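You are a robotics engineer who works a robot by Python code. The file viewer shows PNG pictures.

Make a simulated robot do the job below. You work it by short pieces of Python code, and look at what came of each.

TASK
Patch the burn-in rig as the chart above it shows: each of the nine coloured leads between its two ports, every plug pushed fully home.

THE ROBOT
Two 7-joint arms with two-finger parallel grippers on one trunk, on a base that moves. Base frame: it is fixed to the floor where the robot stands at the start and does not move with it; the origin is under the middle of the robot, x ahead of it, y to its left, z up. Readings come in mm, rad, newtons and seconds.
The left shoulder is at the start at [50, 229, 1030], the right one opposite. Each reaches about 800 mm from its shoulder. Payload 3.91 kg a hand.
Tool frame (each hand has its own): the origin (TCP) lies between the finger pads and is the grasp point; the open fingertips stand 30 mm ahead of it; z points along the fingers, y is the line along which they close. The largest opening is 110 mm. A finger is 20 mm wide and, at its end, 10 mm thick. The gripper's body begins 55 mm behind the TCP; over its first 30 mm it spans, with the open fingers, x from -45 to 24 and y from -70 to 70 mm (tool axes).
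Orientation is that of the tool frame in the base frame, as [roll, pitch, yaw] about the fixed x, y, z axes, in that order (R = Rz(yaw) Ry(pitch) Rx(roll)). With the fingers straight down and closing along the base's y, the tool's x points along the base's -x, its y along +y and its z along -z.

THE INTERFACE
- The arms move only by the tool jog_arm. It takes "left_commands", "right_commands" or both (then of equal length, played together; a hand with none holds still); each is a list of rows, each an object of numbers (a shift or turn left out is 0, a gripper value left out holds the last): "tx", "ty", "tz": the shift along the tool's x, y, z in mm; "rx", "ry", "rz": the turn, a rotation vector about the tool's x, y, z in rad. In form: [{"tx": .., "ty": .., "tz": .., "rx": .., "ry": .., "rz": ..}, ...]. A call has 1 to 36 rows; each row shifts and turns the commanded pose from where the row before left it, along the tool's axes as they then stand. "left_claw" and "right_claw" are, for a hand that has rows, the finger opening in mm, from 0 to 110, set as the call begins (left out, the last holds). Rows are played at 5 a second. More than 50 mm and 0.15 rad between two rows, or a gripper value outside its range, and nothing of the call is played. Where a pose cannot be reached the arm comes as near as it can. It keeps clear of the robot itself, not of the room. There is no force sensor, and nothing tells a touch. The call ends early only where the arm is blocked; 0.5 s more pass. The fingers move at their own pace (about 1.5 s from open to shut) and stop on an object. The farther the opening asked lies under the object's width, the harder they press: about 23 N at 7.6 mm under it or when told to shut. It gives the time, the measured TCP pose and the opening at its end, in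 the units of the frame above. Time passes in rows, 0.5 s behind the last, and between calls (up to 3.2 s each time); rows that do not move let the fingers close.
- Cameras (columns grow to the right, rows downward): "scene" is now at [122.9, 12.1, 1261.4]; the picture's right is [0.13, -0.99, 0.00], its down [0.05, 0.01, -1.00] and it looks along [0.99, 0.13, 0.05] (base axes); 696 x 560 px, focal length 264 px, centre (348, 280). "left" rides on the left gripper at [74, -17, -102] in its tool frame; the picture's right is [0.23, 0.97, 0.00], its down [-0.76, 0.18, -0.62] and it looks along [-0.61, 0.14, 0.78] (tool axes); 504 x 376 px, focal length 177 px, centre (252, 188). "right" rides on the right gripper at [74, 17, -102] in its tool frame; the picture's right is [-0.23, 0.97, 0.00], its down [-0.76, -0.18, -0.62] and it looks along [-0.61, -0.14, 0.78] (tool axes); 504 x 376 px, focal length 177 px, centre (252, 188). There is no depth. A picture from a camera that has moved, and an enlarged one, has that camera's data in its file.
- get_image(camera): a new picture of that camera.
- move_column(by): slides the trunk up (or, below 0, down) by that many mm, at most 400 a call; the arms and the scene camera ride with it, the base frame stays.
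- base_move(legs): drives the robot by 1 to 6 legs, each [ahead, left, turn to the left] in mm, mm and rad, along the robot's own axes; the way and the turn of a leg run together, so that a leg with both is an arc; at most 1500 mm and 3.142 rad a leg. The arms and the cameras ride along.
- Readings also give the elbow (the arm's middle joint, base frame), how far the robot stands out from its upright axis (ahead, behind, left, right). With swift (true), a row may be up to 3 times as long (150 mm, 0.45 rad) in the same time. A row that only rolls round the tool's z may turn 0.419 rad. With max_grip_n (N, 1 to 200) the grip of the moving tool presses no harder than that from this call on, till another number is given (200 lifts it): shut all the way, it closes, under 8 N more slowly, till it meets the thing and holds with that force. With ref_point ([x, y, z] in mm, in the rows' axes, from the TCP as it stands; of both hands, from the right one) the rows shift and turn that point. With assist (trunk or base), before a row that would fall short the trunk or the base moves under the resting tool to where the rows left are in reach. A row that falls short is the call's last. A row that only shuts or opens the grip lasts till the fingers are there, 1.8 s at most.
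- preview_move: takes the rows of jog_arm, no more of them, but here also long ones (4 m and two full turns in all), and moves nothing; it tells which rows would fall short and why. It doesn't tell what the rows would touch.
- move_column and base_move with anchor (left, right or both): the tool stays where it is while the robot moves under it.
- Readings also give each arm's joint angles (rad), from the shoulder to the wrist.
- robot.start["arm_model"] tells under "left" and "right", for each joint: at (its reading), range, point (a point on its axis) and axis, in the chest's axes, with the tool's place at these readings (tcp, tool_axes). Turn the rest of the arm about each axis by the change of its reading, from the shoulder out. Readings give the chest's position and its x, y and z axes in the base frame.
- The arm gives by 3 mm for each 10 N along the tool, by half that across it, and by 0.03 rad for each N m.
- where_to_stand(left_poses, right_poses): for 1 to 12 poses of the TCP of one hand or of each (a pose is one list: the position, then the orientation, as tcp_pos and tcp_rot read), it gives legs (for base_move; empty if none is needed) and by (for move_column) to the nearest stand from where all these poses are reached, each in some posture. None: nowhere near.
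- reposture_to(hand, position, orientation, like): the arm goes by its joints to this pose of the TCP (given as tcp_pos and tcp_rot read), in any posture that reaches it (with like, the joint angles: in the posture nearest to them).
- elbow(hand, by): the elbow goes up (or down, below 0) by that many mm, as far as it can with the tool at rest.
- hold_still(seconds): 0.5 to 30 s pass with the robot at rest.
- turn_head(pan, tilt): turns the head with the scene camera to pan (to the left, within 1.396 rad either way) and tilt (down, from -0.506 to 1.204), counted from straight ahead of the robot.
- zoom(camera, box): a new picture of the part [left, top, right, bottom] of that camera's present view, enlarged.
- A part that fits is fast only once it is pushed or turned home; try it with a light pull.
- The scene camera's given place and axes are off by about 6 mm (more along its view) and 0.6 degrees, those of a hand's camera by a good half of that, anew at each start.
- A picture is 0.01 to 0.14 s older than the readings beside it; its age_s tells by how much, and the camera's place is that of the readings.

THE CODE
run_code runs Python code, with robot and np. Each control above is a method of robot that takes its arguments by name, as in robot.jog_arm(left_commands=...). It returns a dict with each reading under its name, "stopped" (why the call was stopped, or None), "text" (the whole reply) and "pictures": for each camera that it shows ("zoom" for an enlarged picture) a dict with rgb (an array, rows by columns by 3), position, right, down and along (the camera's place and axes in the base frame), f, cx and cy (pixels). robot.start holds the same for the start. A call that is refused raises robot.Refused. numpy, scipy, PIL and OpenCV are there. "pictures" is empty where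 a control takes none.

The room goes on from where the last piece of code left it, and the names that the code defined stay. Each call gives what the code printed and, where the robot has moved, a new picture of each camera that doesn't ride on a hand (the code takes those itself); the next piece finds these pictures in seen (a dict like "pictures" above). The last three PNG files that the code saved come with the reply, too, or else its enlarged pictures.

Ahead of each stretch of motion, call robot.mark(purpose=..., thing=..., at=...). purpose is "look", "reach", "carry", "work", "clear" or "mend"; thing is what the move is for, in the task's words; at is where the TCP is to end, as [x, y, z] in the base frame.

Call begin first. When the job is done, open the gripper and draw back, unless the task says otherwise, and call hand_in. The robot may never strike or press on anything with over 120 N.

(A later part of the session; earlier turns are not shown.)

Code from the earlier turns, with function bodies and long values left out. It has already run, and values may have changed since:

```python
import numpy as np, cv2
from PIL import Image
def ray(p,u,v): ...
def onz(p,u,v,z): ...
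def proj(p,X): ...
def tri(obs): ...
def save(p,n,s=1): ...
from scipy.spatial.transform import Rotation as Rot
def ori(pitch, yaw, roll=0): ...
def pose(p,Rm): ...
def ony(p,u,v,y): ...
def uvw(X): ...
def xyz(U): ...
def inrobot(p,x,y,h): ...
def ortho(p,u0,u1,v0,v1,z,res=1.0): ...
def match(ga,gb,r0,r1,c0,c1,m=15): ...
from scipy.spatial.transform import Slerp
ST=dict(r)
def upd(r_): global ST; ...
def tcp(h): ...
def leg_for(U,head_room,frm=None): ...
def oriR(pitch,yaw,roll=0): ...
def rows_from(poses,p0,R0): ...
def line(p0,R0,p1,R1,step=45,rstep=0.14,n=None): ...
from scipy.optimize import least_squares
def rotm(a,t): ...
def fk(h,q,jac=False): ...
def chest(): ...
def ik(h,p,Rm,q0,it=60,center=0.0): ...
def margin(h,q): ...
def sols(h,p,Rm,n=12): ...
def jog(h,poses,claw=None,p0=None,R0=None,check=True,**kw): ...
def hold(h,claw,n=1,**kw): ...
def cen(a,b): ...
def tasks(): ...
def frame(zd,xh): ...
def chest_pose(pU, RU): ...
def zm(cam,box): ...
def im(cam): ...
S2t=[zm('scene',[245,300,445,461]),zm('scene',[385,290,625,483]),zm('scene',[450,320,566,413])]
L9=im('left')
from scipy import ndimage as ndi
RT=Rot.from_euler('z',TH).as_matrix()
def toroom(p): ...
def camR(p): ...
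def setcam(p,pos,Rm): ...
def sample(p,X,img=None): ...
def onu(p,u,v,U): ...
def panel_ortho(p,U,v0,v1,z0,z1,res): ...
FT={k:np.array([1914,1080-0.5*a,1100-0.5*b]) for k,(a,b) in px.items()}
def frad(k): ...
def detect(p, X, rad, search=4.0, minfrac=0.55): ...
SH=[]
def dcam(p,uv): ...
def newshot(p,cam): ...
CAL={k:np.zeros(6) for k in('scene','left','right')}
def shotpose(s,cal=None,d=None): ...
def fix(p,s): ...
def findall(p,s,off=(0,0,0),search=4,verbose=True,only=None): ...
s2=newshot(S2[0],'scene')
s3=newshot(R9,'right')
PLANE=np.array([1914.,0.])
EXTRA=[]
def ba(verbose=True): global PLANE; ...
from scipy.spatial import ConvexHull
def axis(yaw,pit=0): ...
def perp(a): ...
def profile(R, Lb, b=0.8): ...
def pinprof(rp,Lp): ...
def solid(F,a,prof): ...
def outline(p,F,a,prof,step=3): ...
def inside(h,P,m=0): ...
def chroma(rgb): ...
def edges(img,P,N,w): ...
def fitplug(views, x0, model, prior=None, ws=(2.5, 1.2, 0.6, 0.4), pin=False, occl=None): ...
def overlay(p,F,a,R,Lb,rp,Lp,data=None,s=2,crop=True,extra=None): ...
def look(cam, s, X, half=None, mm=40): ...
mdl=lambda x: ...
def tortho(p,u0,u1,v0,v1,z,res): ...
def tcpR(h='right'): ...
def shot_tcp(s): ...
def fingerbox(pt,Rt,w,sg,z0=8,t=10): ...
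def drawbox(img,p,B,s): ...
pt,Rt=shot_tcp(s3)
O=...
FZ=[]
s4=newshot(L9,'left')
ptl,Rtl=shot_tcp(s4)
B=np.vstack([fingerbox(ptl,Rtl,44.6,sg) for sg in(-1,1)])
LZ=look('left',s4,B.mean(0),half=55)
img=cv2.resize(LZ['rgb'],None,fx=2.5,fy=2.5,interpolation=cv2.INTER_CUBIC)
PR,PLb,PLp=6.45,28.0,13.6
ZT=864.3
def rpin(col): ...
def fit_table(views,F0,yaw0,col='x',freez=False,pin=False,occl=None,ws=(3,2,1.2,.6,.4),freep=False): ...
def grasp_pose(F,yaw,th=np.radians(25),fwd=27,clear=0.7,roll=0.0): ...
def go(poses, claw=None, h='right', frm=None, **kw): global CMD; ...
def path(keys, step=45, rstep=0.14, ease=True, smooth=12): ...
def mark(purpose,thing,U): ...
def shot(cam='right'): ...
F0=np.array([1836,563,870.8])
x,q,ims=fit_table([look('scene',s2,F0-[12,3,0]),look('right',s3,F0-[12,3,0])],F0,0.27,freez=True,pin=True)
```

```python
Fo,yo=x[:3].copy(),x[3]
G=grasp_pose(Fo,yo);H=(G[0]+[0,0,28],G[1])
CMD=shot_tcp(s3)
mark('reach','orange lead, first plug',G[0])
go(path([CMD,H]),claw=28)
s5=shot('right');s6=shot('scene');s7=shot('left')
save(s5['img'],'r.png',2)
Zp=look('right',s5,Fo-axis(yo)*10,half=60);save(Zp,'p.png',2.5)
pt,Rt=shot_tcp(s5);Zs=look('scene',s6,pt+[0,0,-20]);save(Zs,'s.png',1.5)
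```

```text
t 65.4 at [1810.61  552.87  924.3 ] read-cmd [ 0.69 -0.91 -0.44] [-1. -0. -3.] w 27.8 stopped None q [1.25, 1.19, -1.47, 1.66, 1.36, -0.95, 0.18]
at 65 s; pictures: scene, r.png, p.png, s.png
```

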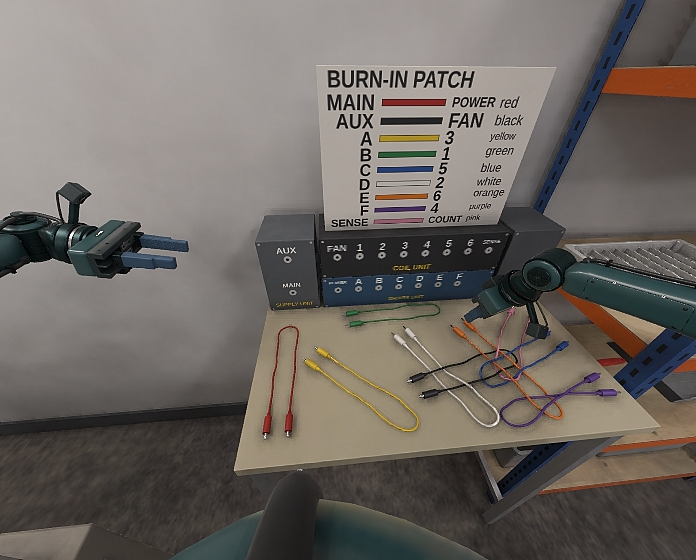

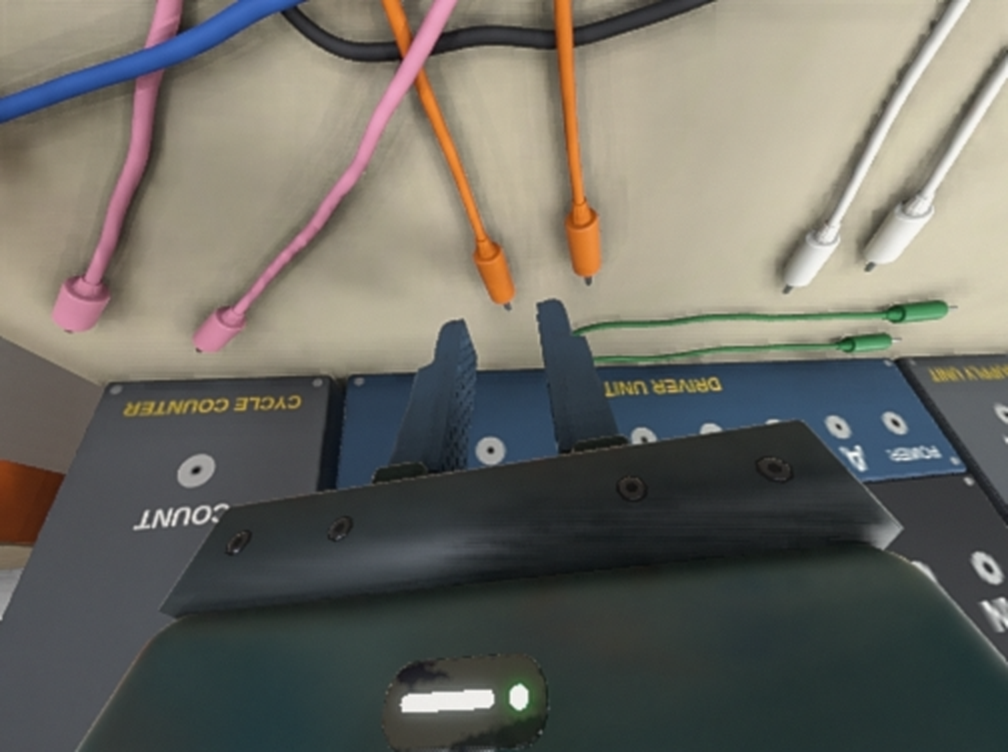

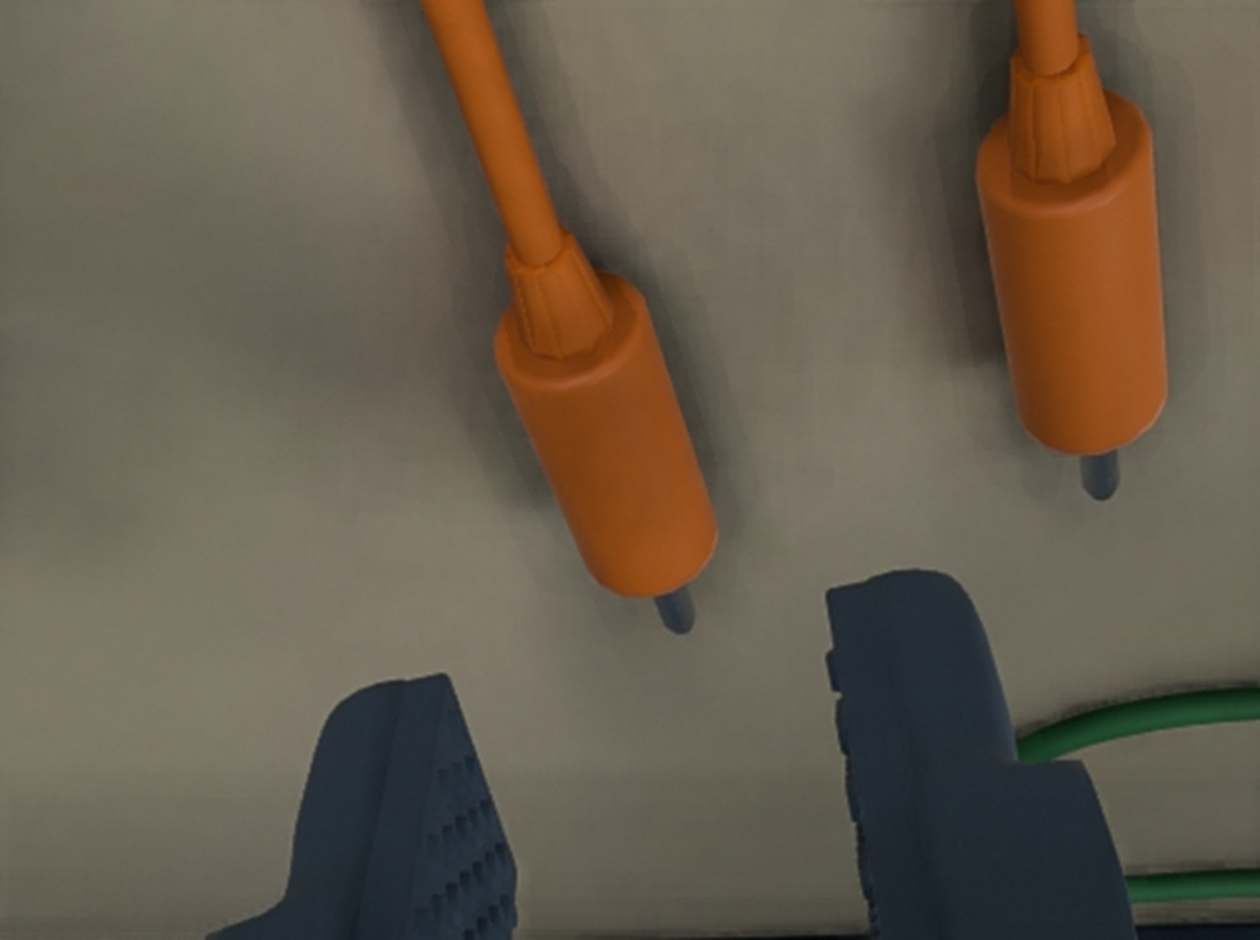

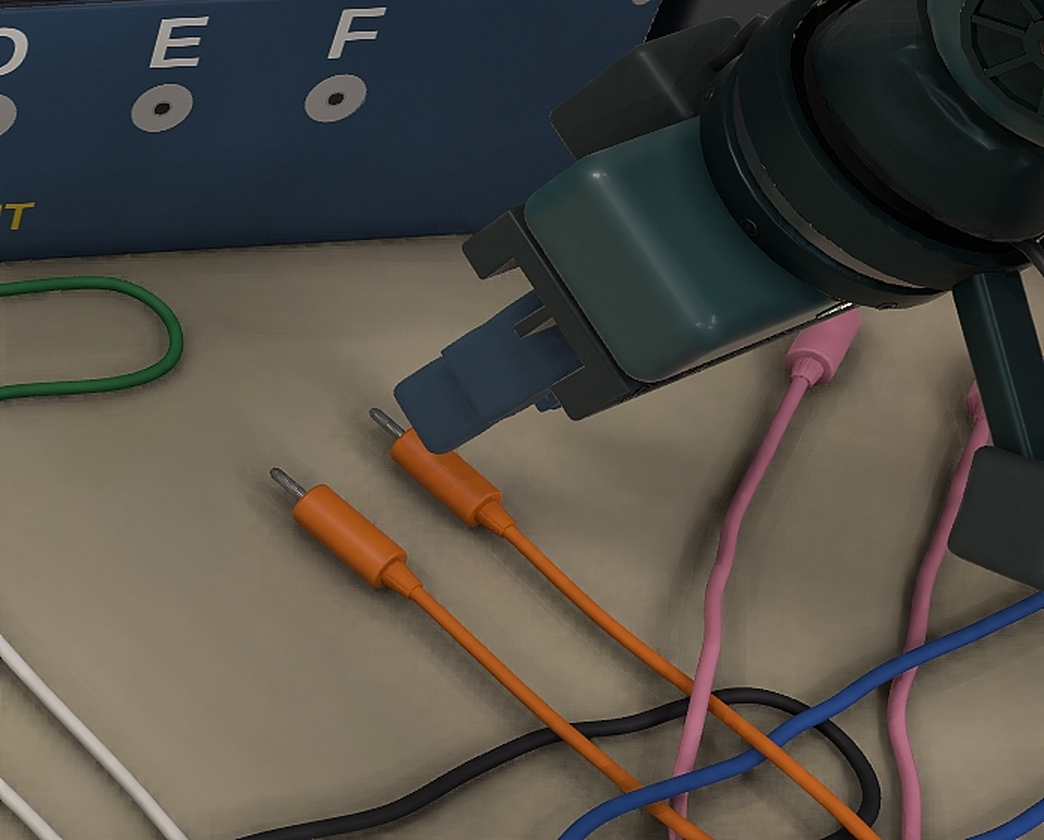

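```python
def full(s):
    f0,cx,cy=(264,348,280) if s['cam']=='scene' else (177,252,188)
    return setcam(dict(f=f0,cx=cx,cy=cy,rgb=s['img']['rgb'] if 'img' in s else None),*shotpose(s))
def panel_shot(s,maxt=6,search=4,near=None,half=None,verbose=True):
    q=full(s);cam=s['cam'];W,H=2*q['cx'],2*q['cy'];hw=half or (q['cx']/4 if cam!='scene' else q['cx']/6);hh=hw*H/W
    cand={}
    for k,X in FT.items():
        if k[0]=='_' or (X-q['position'])@q['along']<25: continue
        uv=proj(q,X)
        if not(4<uv[0]<W-4 and 4<uv[1]<H-4): continue
        if cam=='right' and uv[1]>258-(uv[0]-80)*0.145: continue
        if cam=='right' and np.linalg.norm(X-q['position'])>480: continue
        cand[k]=uv
    got=[]
    for t in range(maxt):
        if not cand: break
        ks=list(cand);U=np.array([cand[k] for k in ks]);wt=np.array([1/np.linalg.norm(FT[k]-q['position'])*(4 if k==near else 1) for k in ks]);best=None
        for u in U:
            for sx in(-.7,0,.7):
                for sy in(-.6,0,.6):
                    c_=u+[sx*hw,sy*hh];m=(np.abs(U-c_)<[hw-8,hh-8]).all(1);sc=wt[m].sum()-1e-7*(abs(sx)+abs(sy))
                    if best is None or sc>best[0]: best=(sc,c_,m)
        _,c_,m=best;x0=np.clip(c_[0]-hw,0,W-2*hw);y0=np.clip(c_[1]-hh,0,H-2*hh)
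        p=zm(cam,[x0,y0,x0+2*hw,y0+2*hh]);sel=[k for k,b in zip(ks,m) if b]
        got+=findall(p,s,search=search,verbose=False,only=sel)
        for k in sel: cand.pop(k)
    if verbose: print(cam,[(g[0],g[3]) for g in got])
    return got
panel_shot(s5,maxt=7)
for b in ([255,230,371,323],[340,225,456,318],[400,215,516,308]): findall(zm('scene',b),s6,verbose=False)
FING=[] # (cam, width, ysign, xsign, direction in the camera)
for p,w,sy,sx,uv in [(FZ[0],109.8,-1,1,(728,186)),(FZ[0],109.8,-1,-1,(876,447)),(FZ[1],109.8,1,1,(477,206)),(FZ[1],109.8,1,-1,(470,525)),
    (Zp,27.9,-1,1,(446,674)),(Zp,27.9,-1,-1,(517,868)),(Zp,27.9,1,1,(827,591))]:
    FING.append(('right',w,sy,sx,dcam(p,np.array(uv)/2.5)))
MOUNT={}
for s in (s3,s4): MOUNT[s['cam']]=(s['Rt'].T@(s['pos']-s['piv']),s['Rt'].T@s['R'])
print(MOUNT['right'],s5['Rt'].T@(s5['pos']-s5['piv']),(Rot.from_matrix(MOUNT['right'][1].T@s5['Rt'].T@s5['R']).as_rotvec()*1000))
FT['_fing']=np.array([9.8,0.8,29.8])   # half width, pad offset, tip
def fing_res(x,F,ix,cams,o2):
    g=F[ix['_fing']];out=[(g-[9.8,0.8,29.8])/[0.5,0.6,0.7]]
    for cam,w,sy,sx,D in FING:
        cal=x[6*cams.index(cam):6*cams.index(cam)+6];t,Rm=MOUNT[cam];t=t+Rm@cal[:3];Rm=Rm@Rot.from_rotvec(cal[3:]).as_matrix()
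        Y=(np.array([sx*g[0],sy*(w/2+g[1]),g[2]])-t)@Rm;out.append((Y[:2]/Y[2]-D)*150/0.25)
    return np.concatenate(out)
EXTRA[:]=[fing_res]
f=ba();print(FT['_fing'],f.fun[-17:])
save(Zp,'p.png',0.3)
```

```text
right [('D', [-0.4, 0.8]), ('F', [-0.5, 0.9]), ('COUNT', [-0.5, 1.2]), ('s11', [-0.5, 1.1]), ('s13', [-0.6, 1.1]), ('s9', [-0.0, 0.2]), ('s14', [-0.5, 1.3]), ('s3', [0.1, 0.1])]
(array([  73.72,   17.32, -102.45]), array([[-0.23, -0.76, -0.61],
       [ 0.97, -0.18, -0.14],
       [ 0.  , -0.62,  0.78]])) [  73.94   17.5  -103.32] [-0.31  2.85 -0.  ]
cost 7.0 385 plane 1924.3 0.0066
scene [6.23 2.53 2.09] [-7.2  3.4 -2.1]
left [ 0. -0.  0.] [-0. -0. -0.]
right [-0.62 -4.3   3.65] [0.2 1.1 7.9]
scene 34 [ 0.08 -0.4  -0.17] [0.  0.3 0. ]
scene 32 [-0.09  0.01  0.01] [-0.2  0.3 -0.1]
right 22 [ 0.01 -0.18  0.36] [ 0.1 -0.4 -0.1]
left 0 [-0.  0.  0.] [-0. -0. -0.]
right 8 [-0.    0.26 -0.31] [ 0.8  0.5 -0.5]
scene 28 [-0.02  0.04 -0.04] [-0.2  0.4 -0.1]
left 0 [0. 0. 0.] [0. 0. 0.]
AUX [1926.21  991.28 1019.75]; MAIN [1926.2   991.28  919.77]; POWER [1925.46  876.3   919.79]; A [1925.11  823.35  919.79]; F [1923.38  558.44  919.79]; SENSE [1923.03  505.5  1019.74]; COUNT [1922.25  391.48  919.78]; s2 [1926.59 1048.34  866.79]; s13 [1922.64  448.54  866.86]; 
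[ 9.48  0.89 29.52] [-0.63  0.15 -0.4   0.61  0.05 -0.07 -0.49 -0.51 -0.51  0.63  0.25  0.08 -0.02 -0.58  0.58 -0.17  0.05]
at 65 s; pictures: p.png
```

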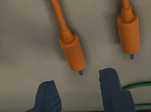

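```python
r_=robot.get_image(camera='right');print([k for k in r_], r_.get('right_tcp_pos'),ST['right_tcp_pos'],r_['pictures']['right']['position'],s5['img']['position'])
def mount(cam='right'):
    cal=CAL[cam];t,Rm=MOUNT[cam];return t+Rm@cal[:3],Rm@Rot.from_rotvec(cal[3:]).as_matrix()
def shot_tcp(s):
    pos,Rm=shotpose(s);t,M=mount(s['cam']);Rt=Rm@M.T;return pos-Rt@t,Rt
ZT=FT['A'][2]-60
V=[fix(Zp,s5),look('scene',s6,Fo-[12,3,4])]
mdl=lambda x:(x[:3],axis(x[3],x[4]),x[5],x[6],x[7],x[8])
x,data,q=fitplug(V,[Fo[0],Fo[1]-1,ZT+6.5,yo,0,6.45,28,1.72,13.6],mdl,pin=True,ws=(3,2,1.2,.6,.4));print(x,q,ZT)
ims=[overlay(p,*mdl(x)) for p in V]
F1=np.array([1817.5,597,ZT+6.5]);V2=[fix(Zp,s5),look('scene',s6,F1-[12,3,0])]
x2,data,q=fitplug(V2,[*F1,.3,0,6.45,28,1.72,13.6],mdl,pin=True,ws=(3,2,1.2,.6,.4));print(x2,q)
Image.fromarray(np.vstack([np.hstack(ims),np.hstack([overlay(p,*mdl(x2)) for p in V2])])).save('o.png')
print(shot_tcp(s5)[0],CMD[0])
```

```text
['stopped', 'text', 'taken', 'pictures'] None [1842.7, 434.1, 924.3] [1731.3  422.1  986.7] [1731.3  422.1  986.7]
[1836.    561.68  866.44    0.36    0.02    6.29   28.01    1.58   12.9 ] 0.9197080291970803 859.7854168650865
[    1817.08      598.43      866.53        0.4         0.01        6.21       28.23       -0.   -6416856.44] 0.896969696969697
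[1809.97  553.48  924.75] [1809.92  553.78  924.74]
at 65 s; pictures: o.png
```

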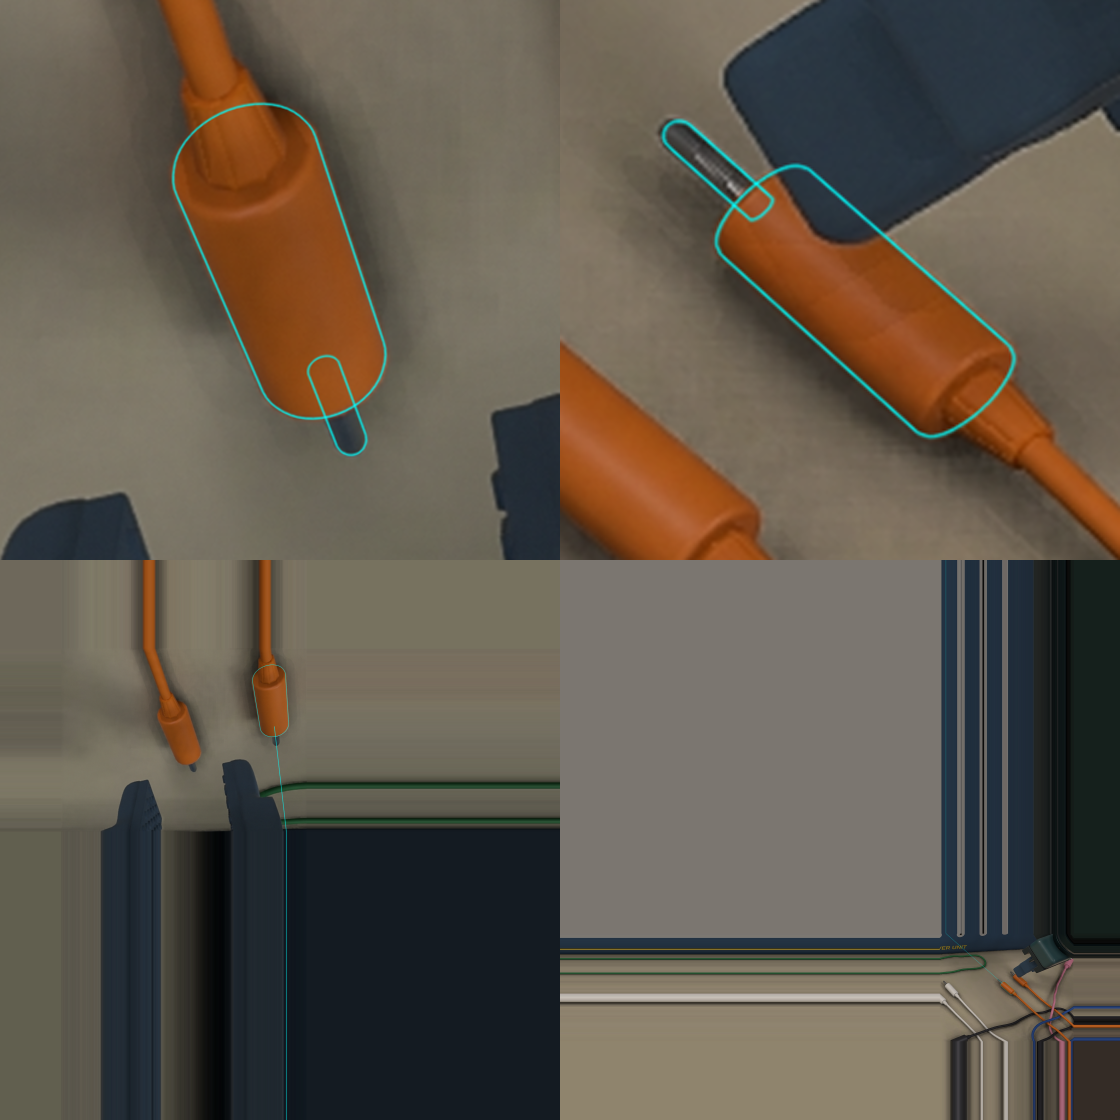

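```python
PR=6.3;ZT=860.0;PLp=13.6
def rpin(col): return 2.9 if col in('red','black') else 1.68
Fo=np.array([x[0],x[1],ZT+PR]);yo=x[3]
G=grasp_pose(Fo,yo)
CMD=shot_tcp(s5)
go(path([CMD,G],step=18,smooth=0))
def grip(claw,n=1,**kw):
    r_=upd(robot.jog_arm(right_commands=[{'tz':0.0}]*n,right_claw=claw,**kw));print('t',r_['t'],'w',r_['right_width'],'at',tcpR()[0],r_['stopped']);return r_
grip(0)
s8=shot('right');panel_shot(s8,maxt=4)
Zp=look('right',s8,Fo-axis(yo)*10,half=42);save(Zp,'p.png',2)
s9=shot('scene');Zs=look('scene',s9,Fo);save(Zs,'s.png',1.5)
print(shot_tcp(s8)[0],G[0])
```

```text
t 66.5 at [1812.55  550.8   893.  ] read-cmd [ 1.79 -1.29  0.88] [ 1. -2. -3.] w 27.8 stopped None q [1.21, 1.16, -1.52, 1.59, 1.37, -0.86, 0.12]
t 67.2 w 11.6 at [1812.45  550.79  892.9 ] None
right [('s11', [-1.0, -0.6]), ('s13', [-0.9, -0.6]), ('s3', [-2.0, -0.6]), ('s9', [-2.0, -0.6]), ('s14', [-0.6, -0.7])]
[1812.6   550.4   891.79] [1810.76  552.08  892.12]
at 67 s; pictures: scene, p.png, s.png
```

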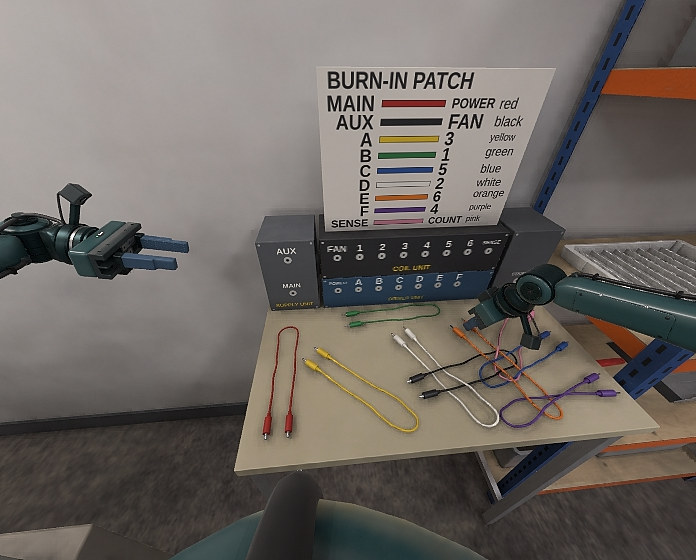

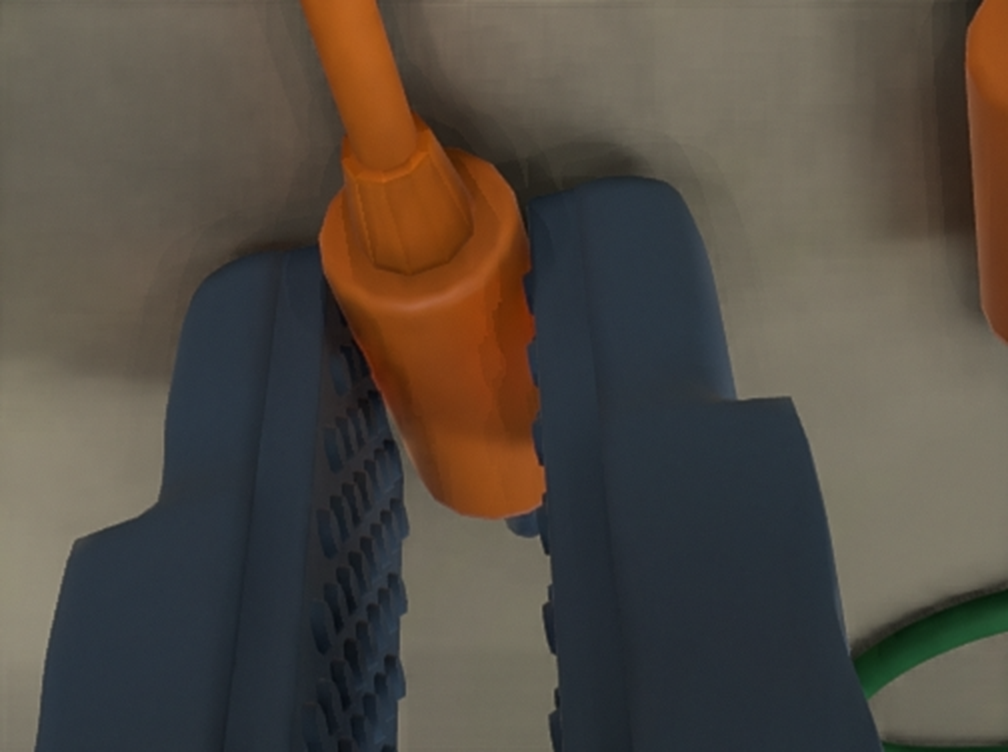

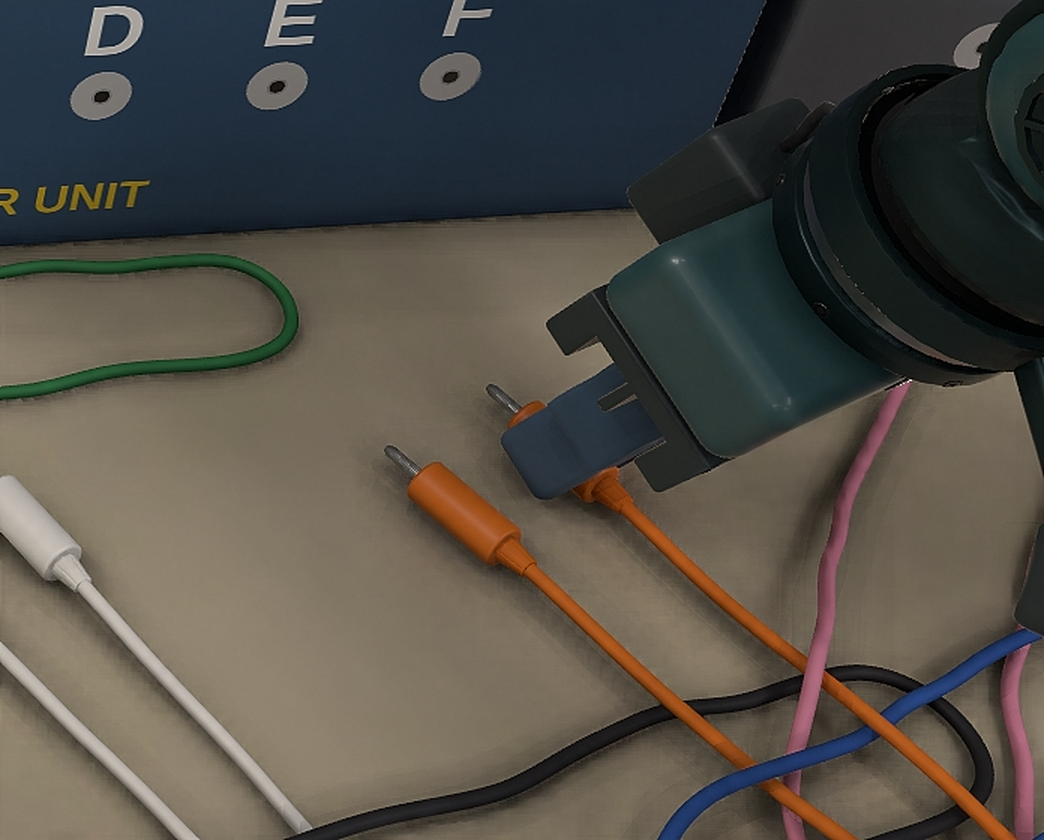

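```python
def solve_shot(s,verbose=True):
    if not s['obs']: return
    X=np.array([FT[k] for k in s['obs']]);D=np.array([v[0] for v in s['obs'].values()]);Sg=np.array([v[1] for v in s['obs'].values()])
    Sg=np.hypot(Sg,0.05/np.linalg.norm(X-s['pos'],axis=1))
    sp,sr=(1.5,0.003) if s['cam']=='scene' else (0.7,0.002)
    def res(d):
        pos,Rm=shotpose(s,None,d);Y=(X-pos)@Rm;return np.r_[d[:3]/sp,d[3:]/sr,((Y[:,:2]/Y[:,2:]-D)/Sg[:,None]).ravel()]
    f=least_squares(res,s['d'],x_scale=[1,1,1,.003,.003,.003],loss='soft_l1',f_scale=2);s['d']=f.x
    if verbose: print(s['cam'],'n',len(X),'d',f.x[:3],(f.x[3:]*1000).round(1),'rms',np.sqrt(np.mean(f.fun[6:]**2)).round(2))
def scene_shot(verbose=True):
    s=shot('scene')
    for b in ([255,230,371,323],[340,225,456,318],[430,220,546,313]): findall(zm('scene',b),s,verbose=False)
    solve_shot(s,verbose);return s
def hand_shot(near=None,maxt=6,verbose=True):
    s=shot('right');panel_shot(s,maxt=maxt,near=near,verbose=False);solve_shot(s,verbose)
    if verbose: print('   sees',list(s['obs']))
    return s
def hull2(p,B):
    uv=proj(p,B);return uv[ConvexHull(uv).vertices]
def finger_occl(pt,Rt,w):
    def f(p):
        out=[]
        for sg in(-1,1):
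            if sg*((Rt.T@(p['position']-pt))[1])>w/2-1:  # the finger on the camera's side hides the plug
                out.append(hull2(p,fingerbox(pt,Rt,w-0.5,sg,z0=-55,t=10.5)))
                out.append(hull2(p,np.array([pt+Rt@np.array([x,sg*(w/2+y),z]) for x in(-11,11) for y in(0,16) for z in(-55,12)])))
        out.append(hull2(p,np.array([pt+Rt@np.array([x,y,z]) for x in(-24,24) for y in(-70,70) for z in(-54,-66)])) if p.get('cam')!='right' else np.array([[0,0],[0,1],[1,0.]]))
        return out
    return f
def fit_hand(sr,others,Ft,at,col='x',ws=(1.5,.9,.5,.35)):
    # plug pose in the tool frame: front-face centre Ft, axis at
    pt,Rt=shot_tcp(sr);F=pt+Rt@Ft;a=Rt@at
    views=[look('right',sr,F-a*8,half=42)]+[look(s['cam'],s,F,half=58 if s['cam']=='scene' else 42) for s in others]
    def mdl(x):
        at_=np.array([-np.cos(x[3]),np.tan(x[4]),np.sin(x[3])]);return pt+Rt@x[:3],Rt@at_/np.linalg.norm(at_),PR,PLb,rpin(col),PLp
    p0=np.arctan2(at[2],-at[0])
    pr=lambda x:np.array([x[1]/0.3,x[4]/0.01,(x[3]-p0)/0.08,(x[0]-Ft[0])/3,(x[2]-Ft[2])/3])
    x,data,q=fitplug(views,[*Ft,p0,0],mdl,prior=pr,pin=True,ws=ws,occl=finger_occl(pt,Rt,sr['w']))
    F,a=mdl(x)[:2];ims=[]
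    for j,p in enumerate(views):
        pp=dict(p);pp['rgb']=np.clip(p['rgb']*1.35,0,255).astype(np.uint8);ims.append(overlay(pp,*mdl(x)))
    return x[:3],Rt.T@a,q,ims,[(d[5],d[1],len(d[2])) for d in data]
solve_shot(s8)
for b in ([255,230,371,323],[340,225,456,318],[430,220,546,313]): findall(zm('scene',b),s9,verbose=False)
solve_shot(s9)
pt,Rt=shot_tcp(s8);Ft=Rt.T@(Fo-pt);Ft[1]=0;at=Rt.T@axis(yo);at[1]=0
print(Ft,at)
Ft,at,q,ims,n=fit_hand(s8,[s9],Ft,at);print(Ft,at.round(3).tolist(),q,n,'world',pt+Rt@Ft,(Rt@at).round(3).tolist())
Image.fromarray(np.hstack(ims)).save('o.png')
```

```text
right n 5 d [-0.5   1.05  0.74] [-0.1 -0.5  0.1] rms 0.16
scene n 29 d [-0.12 -0.05 -0.04] [-0.2  0.3  0. ] rms 0.07
[-12.37   0.    34.78] [-0.91  0.    0.42]
[-12.52  -0.04  34.76] [-0.907, 0.002, 0.421] 0.8983050847457628 [(0, 0, 61), (1, 0, 15), (1, 1, 37)] world [1836.5   560.71  866.38] [0.934, 0.357, 0.004]
at 67 s; pictures: o.png
```

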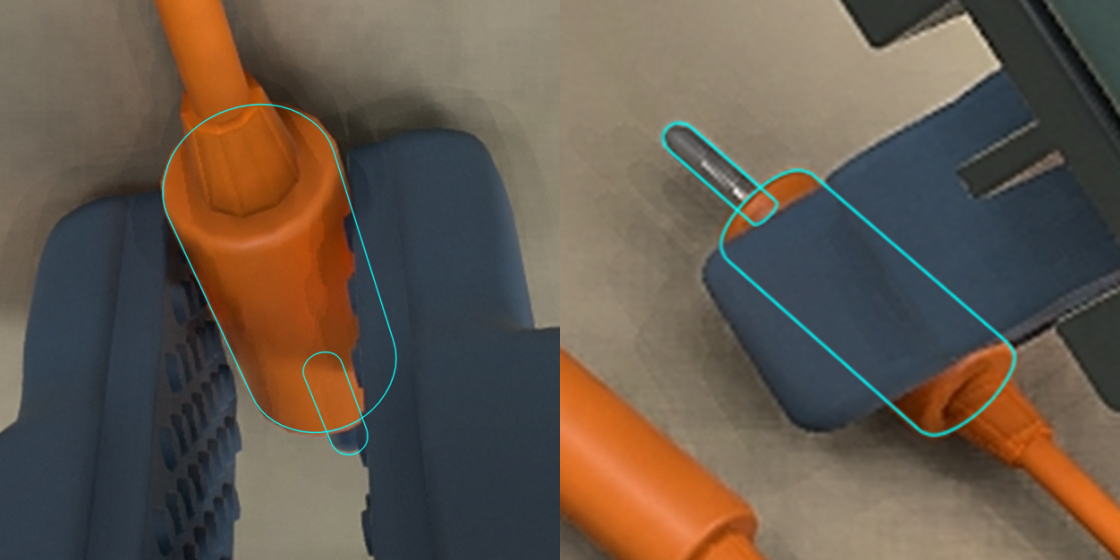

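```python
def nrm(): n=np.array([1,-PLANE[1],0]);return n/np.linalg.norm(n)
def port_pose(k,Ft,at,gap,roll=0.0):
    n=nrm();A=np.stack([n,np.cross([0,0,1],n),[0,0,1]],1);yt=np.array([0,1.,0]);yt=yt-at*(at@yt);yt/=np.linalg.norm(yt)
    B=np.stack([at,yt,np.cross(at,yt)],1);Rm=Rot.from_rotvec(n*roll).as_matrix()@A@B.T
    return FT[k]-n*gap-Rm@Ft,Rm
def report(s,k,Ft,at):
    pt,Rt=shot_tcp(s);F=pt+Rt@Ft;a=Rt@at;tip=F+a*PLp;n=nrm();e=tip-FT[k];side=np.cross([0,0,1],n)
    print(k,'tip depth %.2f side %.2f up %.2f | face gap %.2f | yaw %.3f pitch %.3f'%(e@n,e@side,e[2],(FT[k]-F)@n,a@side,a[2]));return e
CMD=shot_tcp(s8)
PRE=port_pose('E',Ft,at,PLp+6)
mark('carry','orange lead, plug to port E',port_pose('E',Ft,at,0)[0])
mid=(np.array([CMD[0][0]+10,CMD[0][1]+10,CMD[0][2]+40]),CMD[1])
go(path([CMD,mid,(PRE[0]-nrm()*20,PRE[1]),PRE],step=30))
sr=hand_shot('E');ss=scene_shot()
Ft,at,q,ims,n=fit_hand(sr,[ss],Ft,at);print(Ft,at.round(3).tolist(),q,n)
report(sr,'E',Ft,at);print(shot_tcp(sr)[0]-CMD[0])
Image.fromarray(np.hstack(ims)).save('o.png');save(sr['img'],'r.png',2);save(look('scene',ss,FT['E']-[40,0,20]),'s.png',1.5)
```

```text
t 69.0 at [1878.11  612.08  946.  ] read-cmd [-0.03  0.33 -0.03] [-6. -0. -2.] w 11.6 stopped None q [1.36, 0.89, -1.51, 1.49, 1.17, -1.12, 0.69]
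right n 9 d [-0.81  0.77  0.49] [-0.2  0.3  0.2] rms 0.12
   sees ['D', 'F', 's10', 's11', 's13', 'B', 'C', 'COUNT', 's14']
scene n 27 d [-0.03 -0.08 -0.03] [-0.2  0.4  0.1] rms 0.12
[-12.33  -0.14  34.4 ] [-0.913, -0.004, 0.407] 0.9565217391304348 [(0, 0, 62), (0, 1, 0), (1, 0, 25)]
E tip depth -6.89 side 0.85 up 0.32 | face gap 20.49 | yaw -0.006 pitch 0.017
[-0.58  1.22 -0.17]
at 69 s; pictures: scene, o.png, r.png, s.png
```

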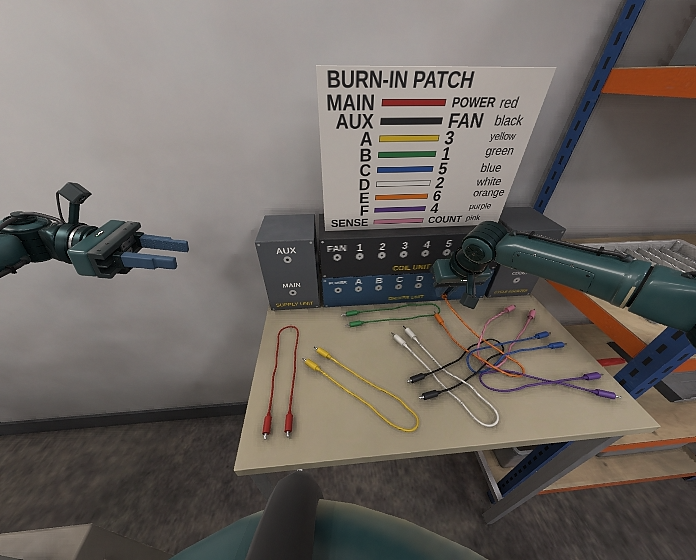

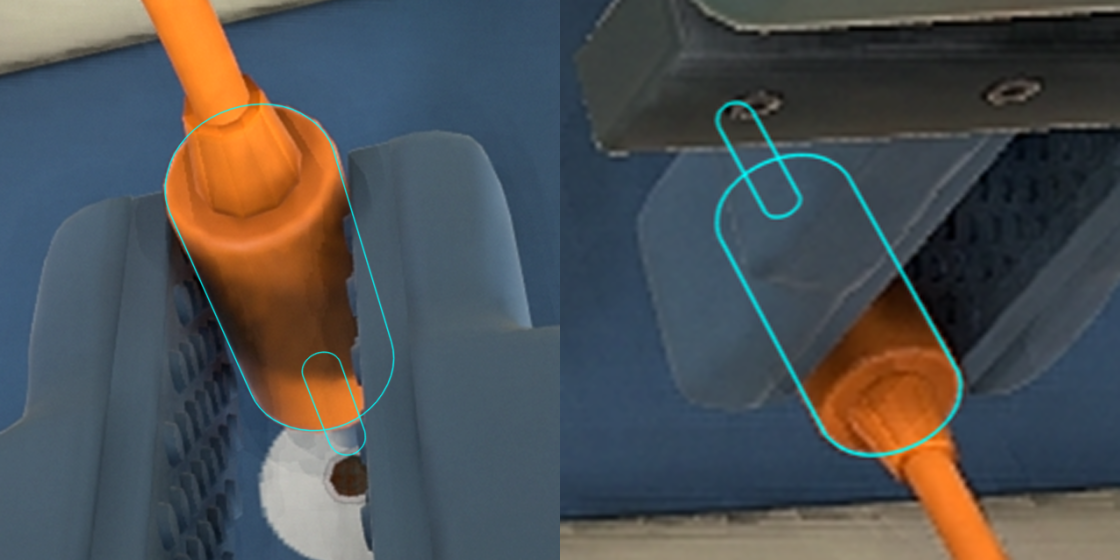

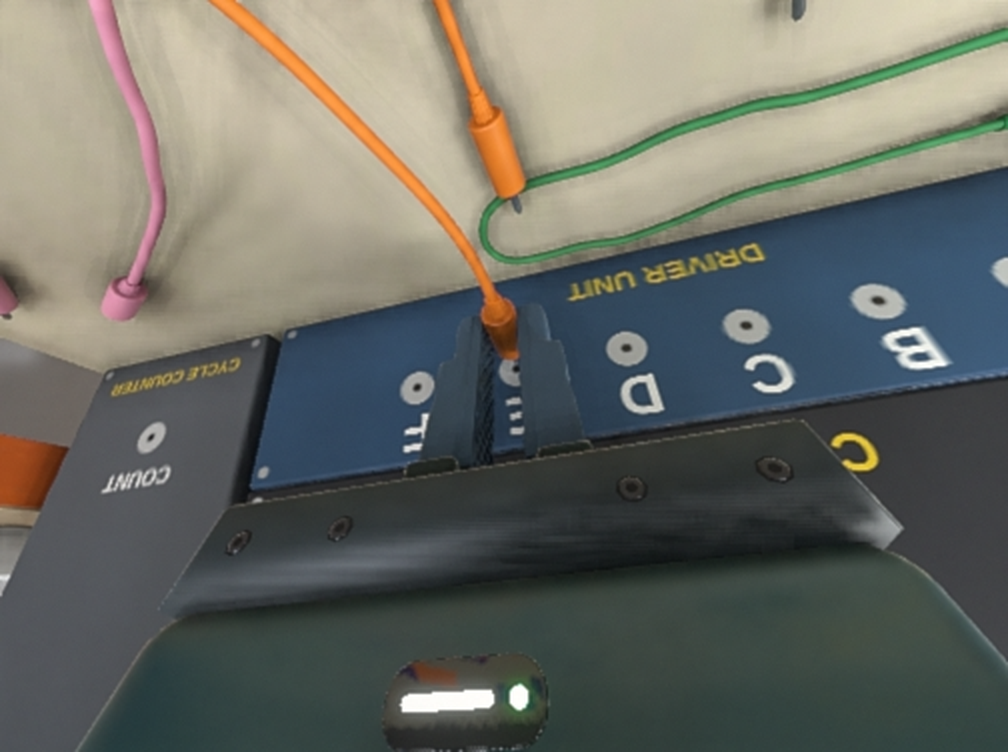

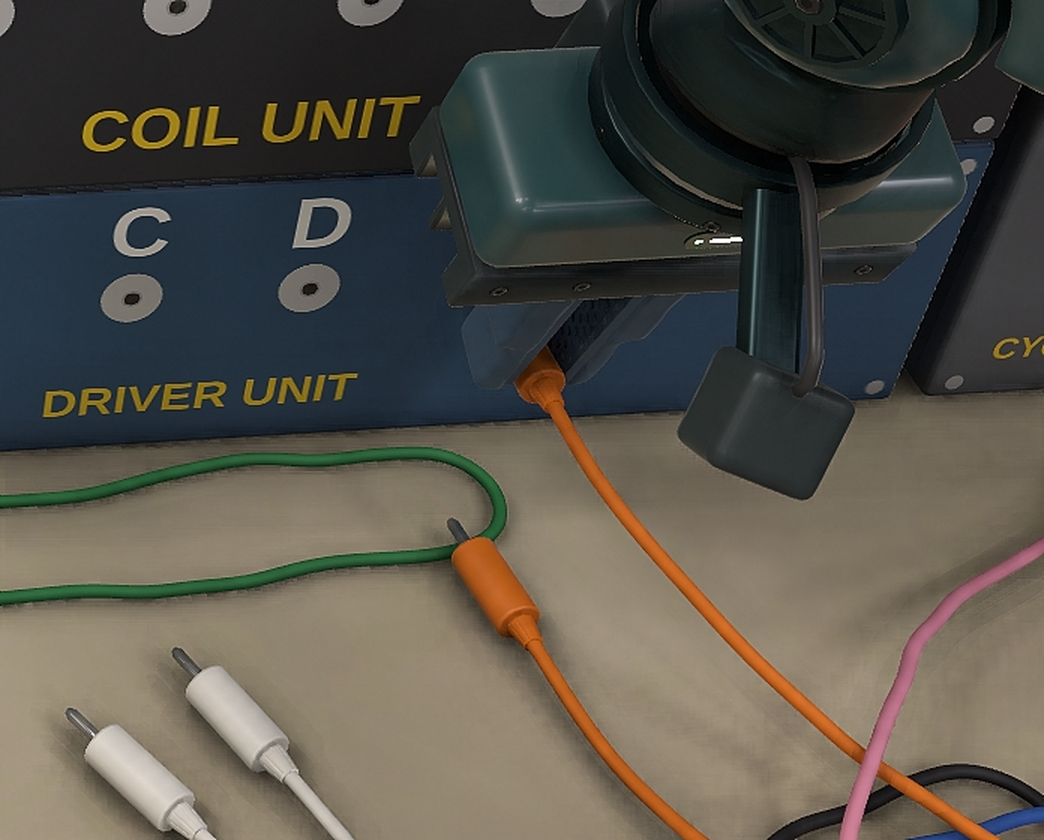

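```python
def table_map(s,name='t.png',boxes=([240,290,440,451],[340,280,540,441],[440,280,640,441],[380,350,580,511])):
    O=np.zeros((860,1500,3),np.uint8)
    for b in boxes[::-1]:
        o=tortho(fix(zm('scene',b),s),1510,1940,320,1070,ZT+PR,0.5);m=ndi.binary_erosion(o.max(2)>0,iterations=3);O[m]=o[m]
    for v in range(350,1070,50): cv2.line(O,(int((1070-v)*2),0),(int((1070-v)*2),12),(255,255,255));cv2.putText(O,str(v),(int((1070-v)*2)-15,26),0,.45,(255,255,255))
    for u in range(1550,1940,50): cv2.line(O,(0,int((1940-u)*2)),(12,int((1940-u)*2)),(255,255,255));cv2.putText(O,str(u),(14,int((1940-u)*2)+4),0,.45,(255,255,255))
    Image.fromarray(O).save(name);return O
table_map(ss)
sl=shot('left');Zl=look('left',sl,np.array([1850,600,890]),half=42);save(Zl,'l.png',2)
```

```text
at 69 s; pictures: t.png, l.png
```

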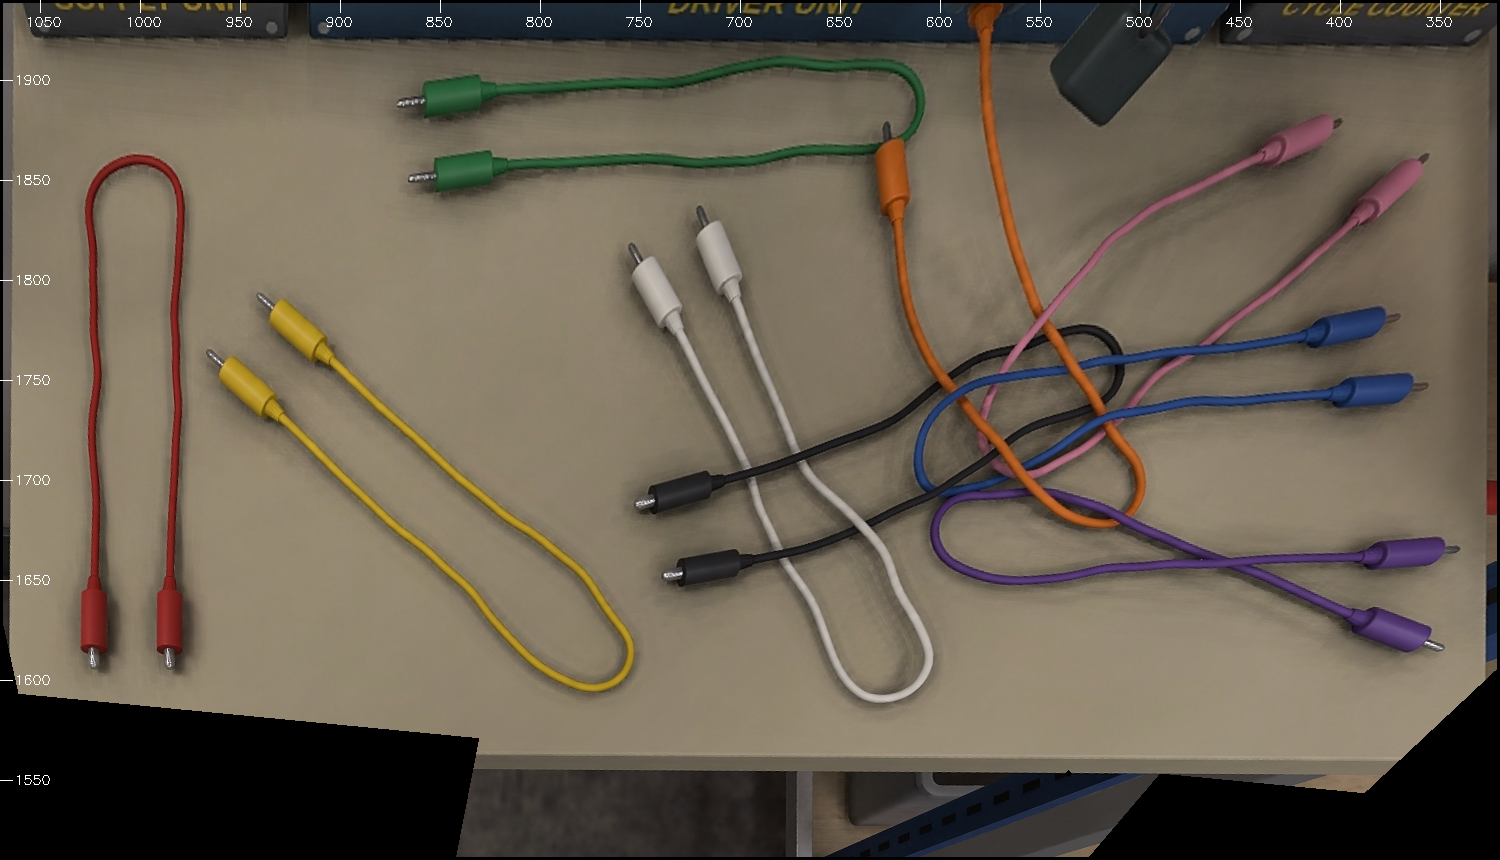

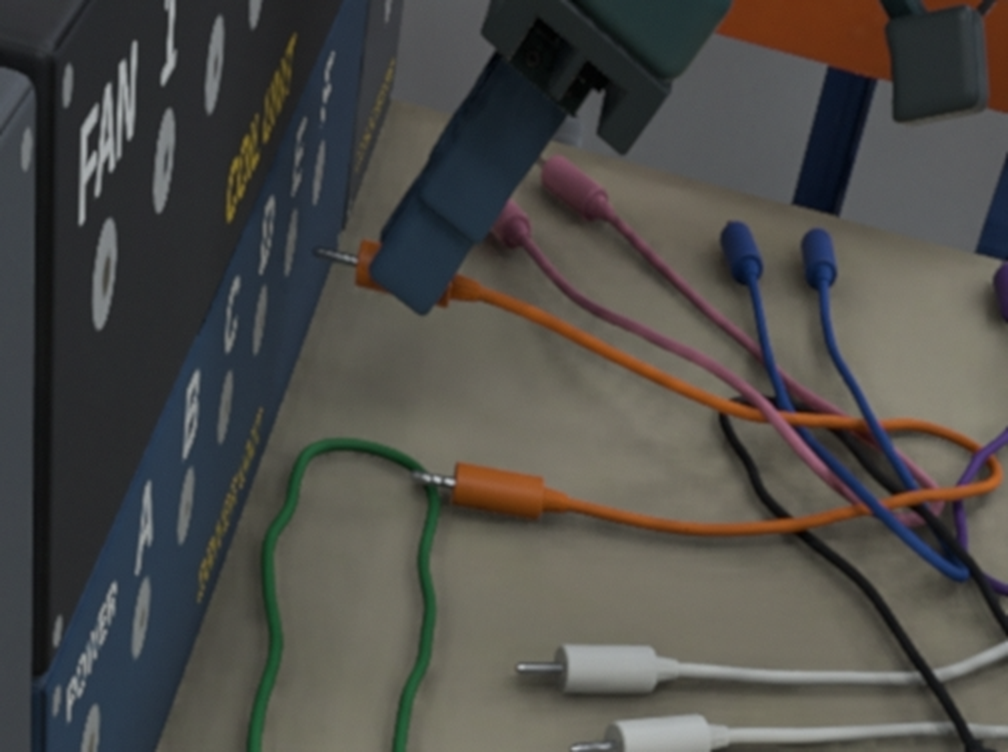

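```python
for k,uv in dict(FAN=(104,273),n1=(164,162),n2=(215,66),A=(141,617),B=(186,505),C=(226,405),D=(260,320),E=(290,243),F=(319,172),s4=(67,87),s5=(57,631)).items():
    sl['obs'][k]=(dcam(Zl,np.array(uv)/2),1.0/Zl['f'],0.1)
for s in (s6,s9,ss,s7,s4):
    if s is not ss: s['obs']={} if s['cam']=='left' else s['obs']
SH[:]=[s for s in SH if s['obs']]
def detect_img(p,X,rad):
    # grazing views: match the projected ring in the picture itself
    g=p['rgb'].astype(np.float32).min(2);uv=proj(p,X);H,W=g.shape
    ang=np.linspace(0,2*np.pi,64,endpoint=False);C_=proj(p,X+rad*np.stack([0*ang,np.cos(ang),np.sin(ang)],-1))
    x0,y0=np.floor(C_.min(0)-6).astype(int);x1,y1=np.ceil(C_.max(0)+6).astype(int)
    if x0<6 or y0<6 or x1>W-6 or y1>H-6: return None
    T=np.zeros(((y1-y0)*4,(x1-x0)*4),np.uint8);cv2.fillPoly(T,[np.round(((C_-[x0,y0])*4-.5)*16).astype(np.int32)],255,cv2.LINE_8,4)
    T=cv2.GaussianBlur(cv2.resize(T.astype(np.float32),(x1-x0,y1-y0),interpolation=cv2.INTER_AREA),(0,0),0.9)
    R_=cv2.matchTemplate(g[y0-5:y1+5,x0-5:x1+5],T,cv2.TM_CCOEFF_NORMED);i,j=np.unravel_index(R_.argmax(),R_.shape)
    if R_.max()<0.8 or i in(0,10) or j in(0,10): return None
    sp=lambda a,b,c:0.5*(a-c)/(a-2*b+c)
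    return uv+[j-5+sp(*R_[i,j-1:j+2]),i-5+sp(*R_[i-1:i+2,j])],R_.max()
def left_feats(s,zs):
    for z_ in zs:
        p=fix(z_,s)
        for k,X in FT.items():
            if k[0]=='_': continue
            d=detect_img(p,X,frad(k)+.1)
            if d is not None: s['obs'][k]=(dcam(p,d[0]),0.5/p['f'],d[1])
def left_zooms(s): return [look('left',s,np.array(X,float),half=42) for X in([1900,640,965],[1900,870,950],[1900,990,970])]
f=ba(False);zs=left_zooms(sl);sl['obs']={};left_feats(sl,zs);print({k:round(float(v[2]),2) for k,v in sl['obs'].items()});f=ba()
Ft,at,q,ims,n=fit_hand(sr,[ss,sl],Ft,at);print(Ft,at.round(3).tolist(),q,n)
report(sr,'E',Ft,at);Image.fromarray(np.hstack(ims)).save('o.png')
```

```text
{'FAN': 0.9, 'n1': 0.96, 'n2': 0.97, 'n3': 0.97, 'n4': 0.97, 'n5': 0.97, 'C': 0.99, 'D': 0.99, 'E': 0.94, 'F': 0.93, 'COUNT': 0.81, 's4': 0.95, 'AUX': 0.86, 'POWER': 0.86, 'A': 0.95, 'B': 0.98, 's0': 0.99, 's5': 0.9}
cost 19.8 579 plane 1924.95 0.0068
scene [5.85 2.32 0.98] [-7.4  3.6 -2. ]
left [-3.52 -0.68  2.06] [ 3.7 -3.4  0.8]
right [-0.59 -4.16  3.3 ] [0.2 0.9 7.9]
right 22 [ 0.05 -0.67  0.29] [ 0.2 -0.5 -0.2]
right 8 [ 0.31 -0.19 -0.68] [ 0.9  0.7 -0.6]
scene 28 [ 0.17  0.07 -0.04] [-0.2  0.2 -0.2]
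right 5 [-0.19  0.6   0.31] [ 0.  -0.2 -0. ]
scene 29 [ 0.07 -0.03 -0.04] [-0.1  0.2 -0. ]
right 9 [-0.3   0.42  0.15] [-0.1  0.2  0.1]
scene 27 [ 0.16 -0.08 -0.04] [-0.1  0.2  0.1]
left 18 [ 0.15 -0.09 -0.09] [-0.5 -0.4  0.2]
AUX [1926.94  991.83 1019.75]; MAIN [1926.92  991.82  919.52]; POWER [1926.17  876.57  919.52]; A [1925.8   823.49  919.53]; F [1923.98  557.93  919.54]; SENSE [1923.62  504.86 1019.73]; COUNT [1922.81  390.58  919.51]; s2 [1927.33 1049.03  866.43]; s13 [1923.23  447.77  866.46]; 
[-12.37  -0.07  34.23] [-0.913, -0.001, 0.407] 0.6887417218543046 [(0, 0, 63), (0, 1, 0), (1, 0, 25), (2, 0, 27), (2, 1, 31)]
E tip depth -7.05 side 0.98 up 0.40 | face gap 20.64 | yaw -0.003 pitch 0.016
at 69 s; pictures: o.png
```

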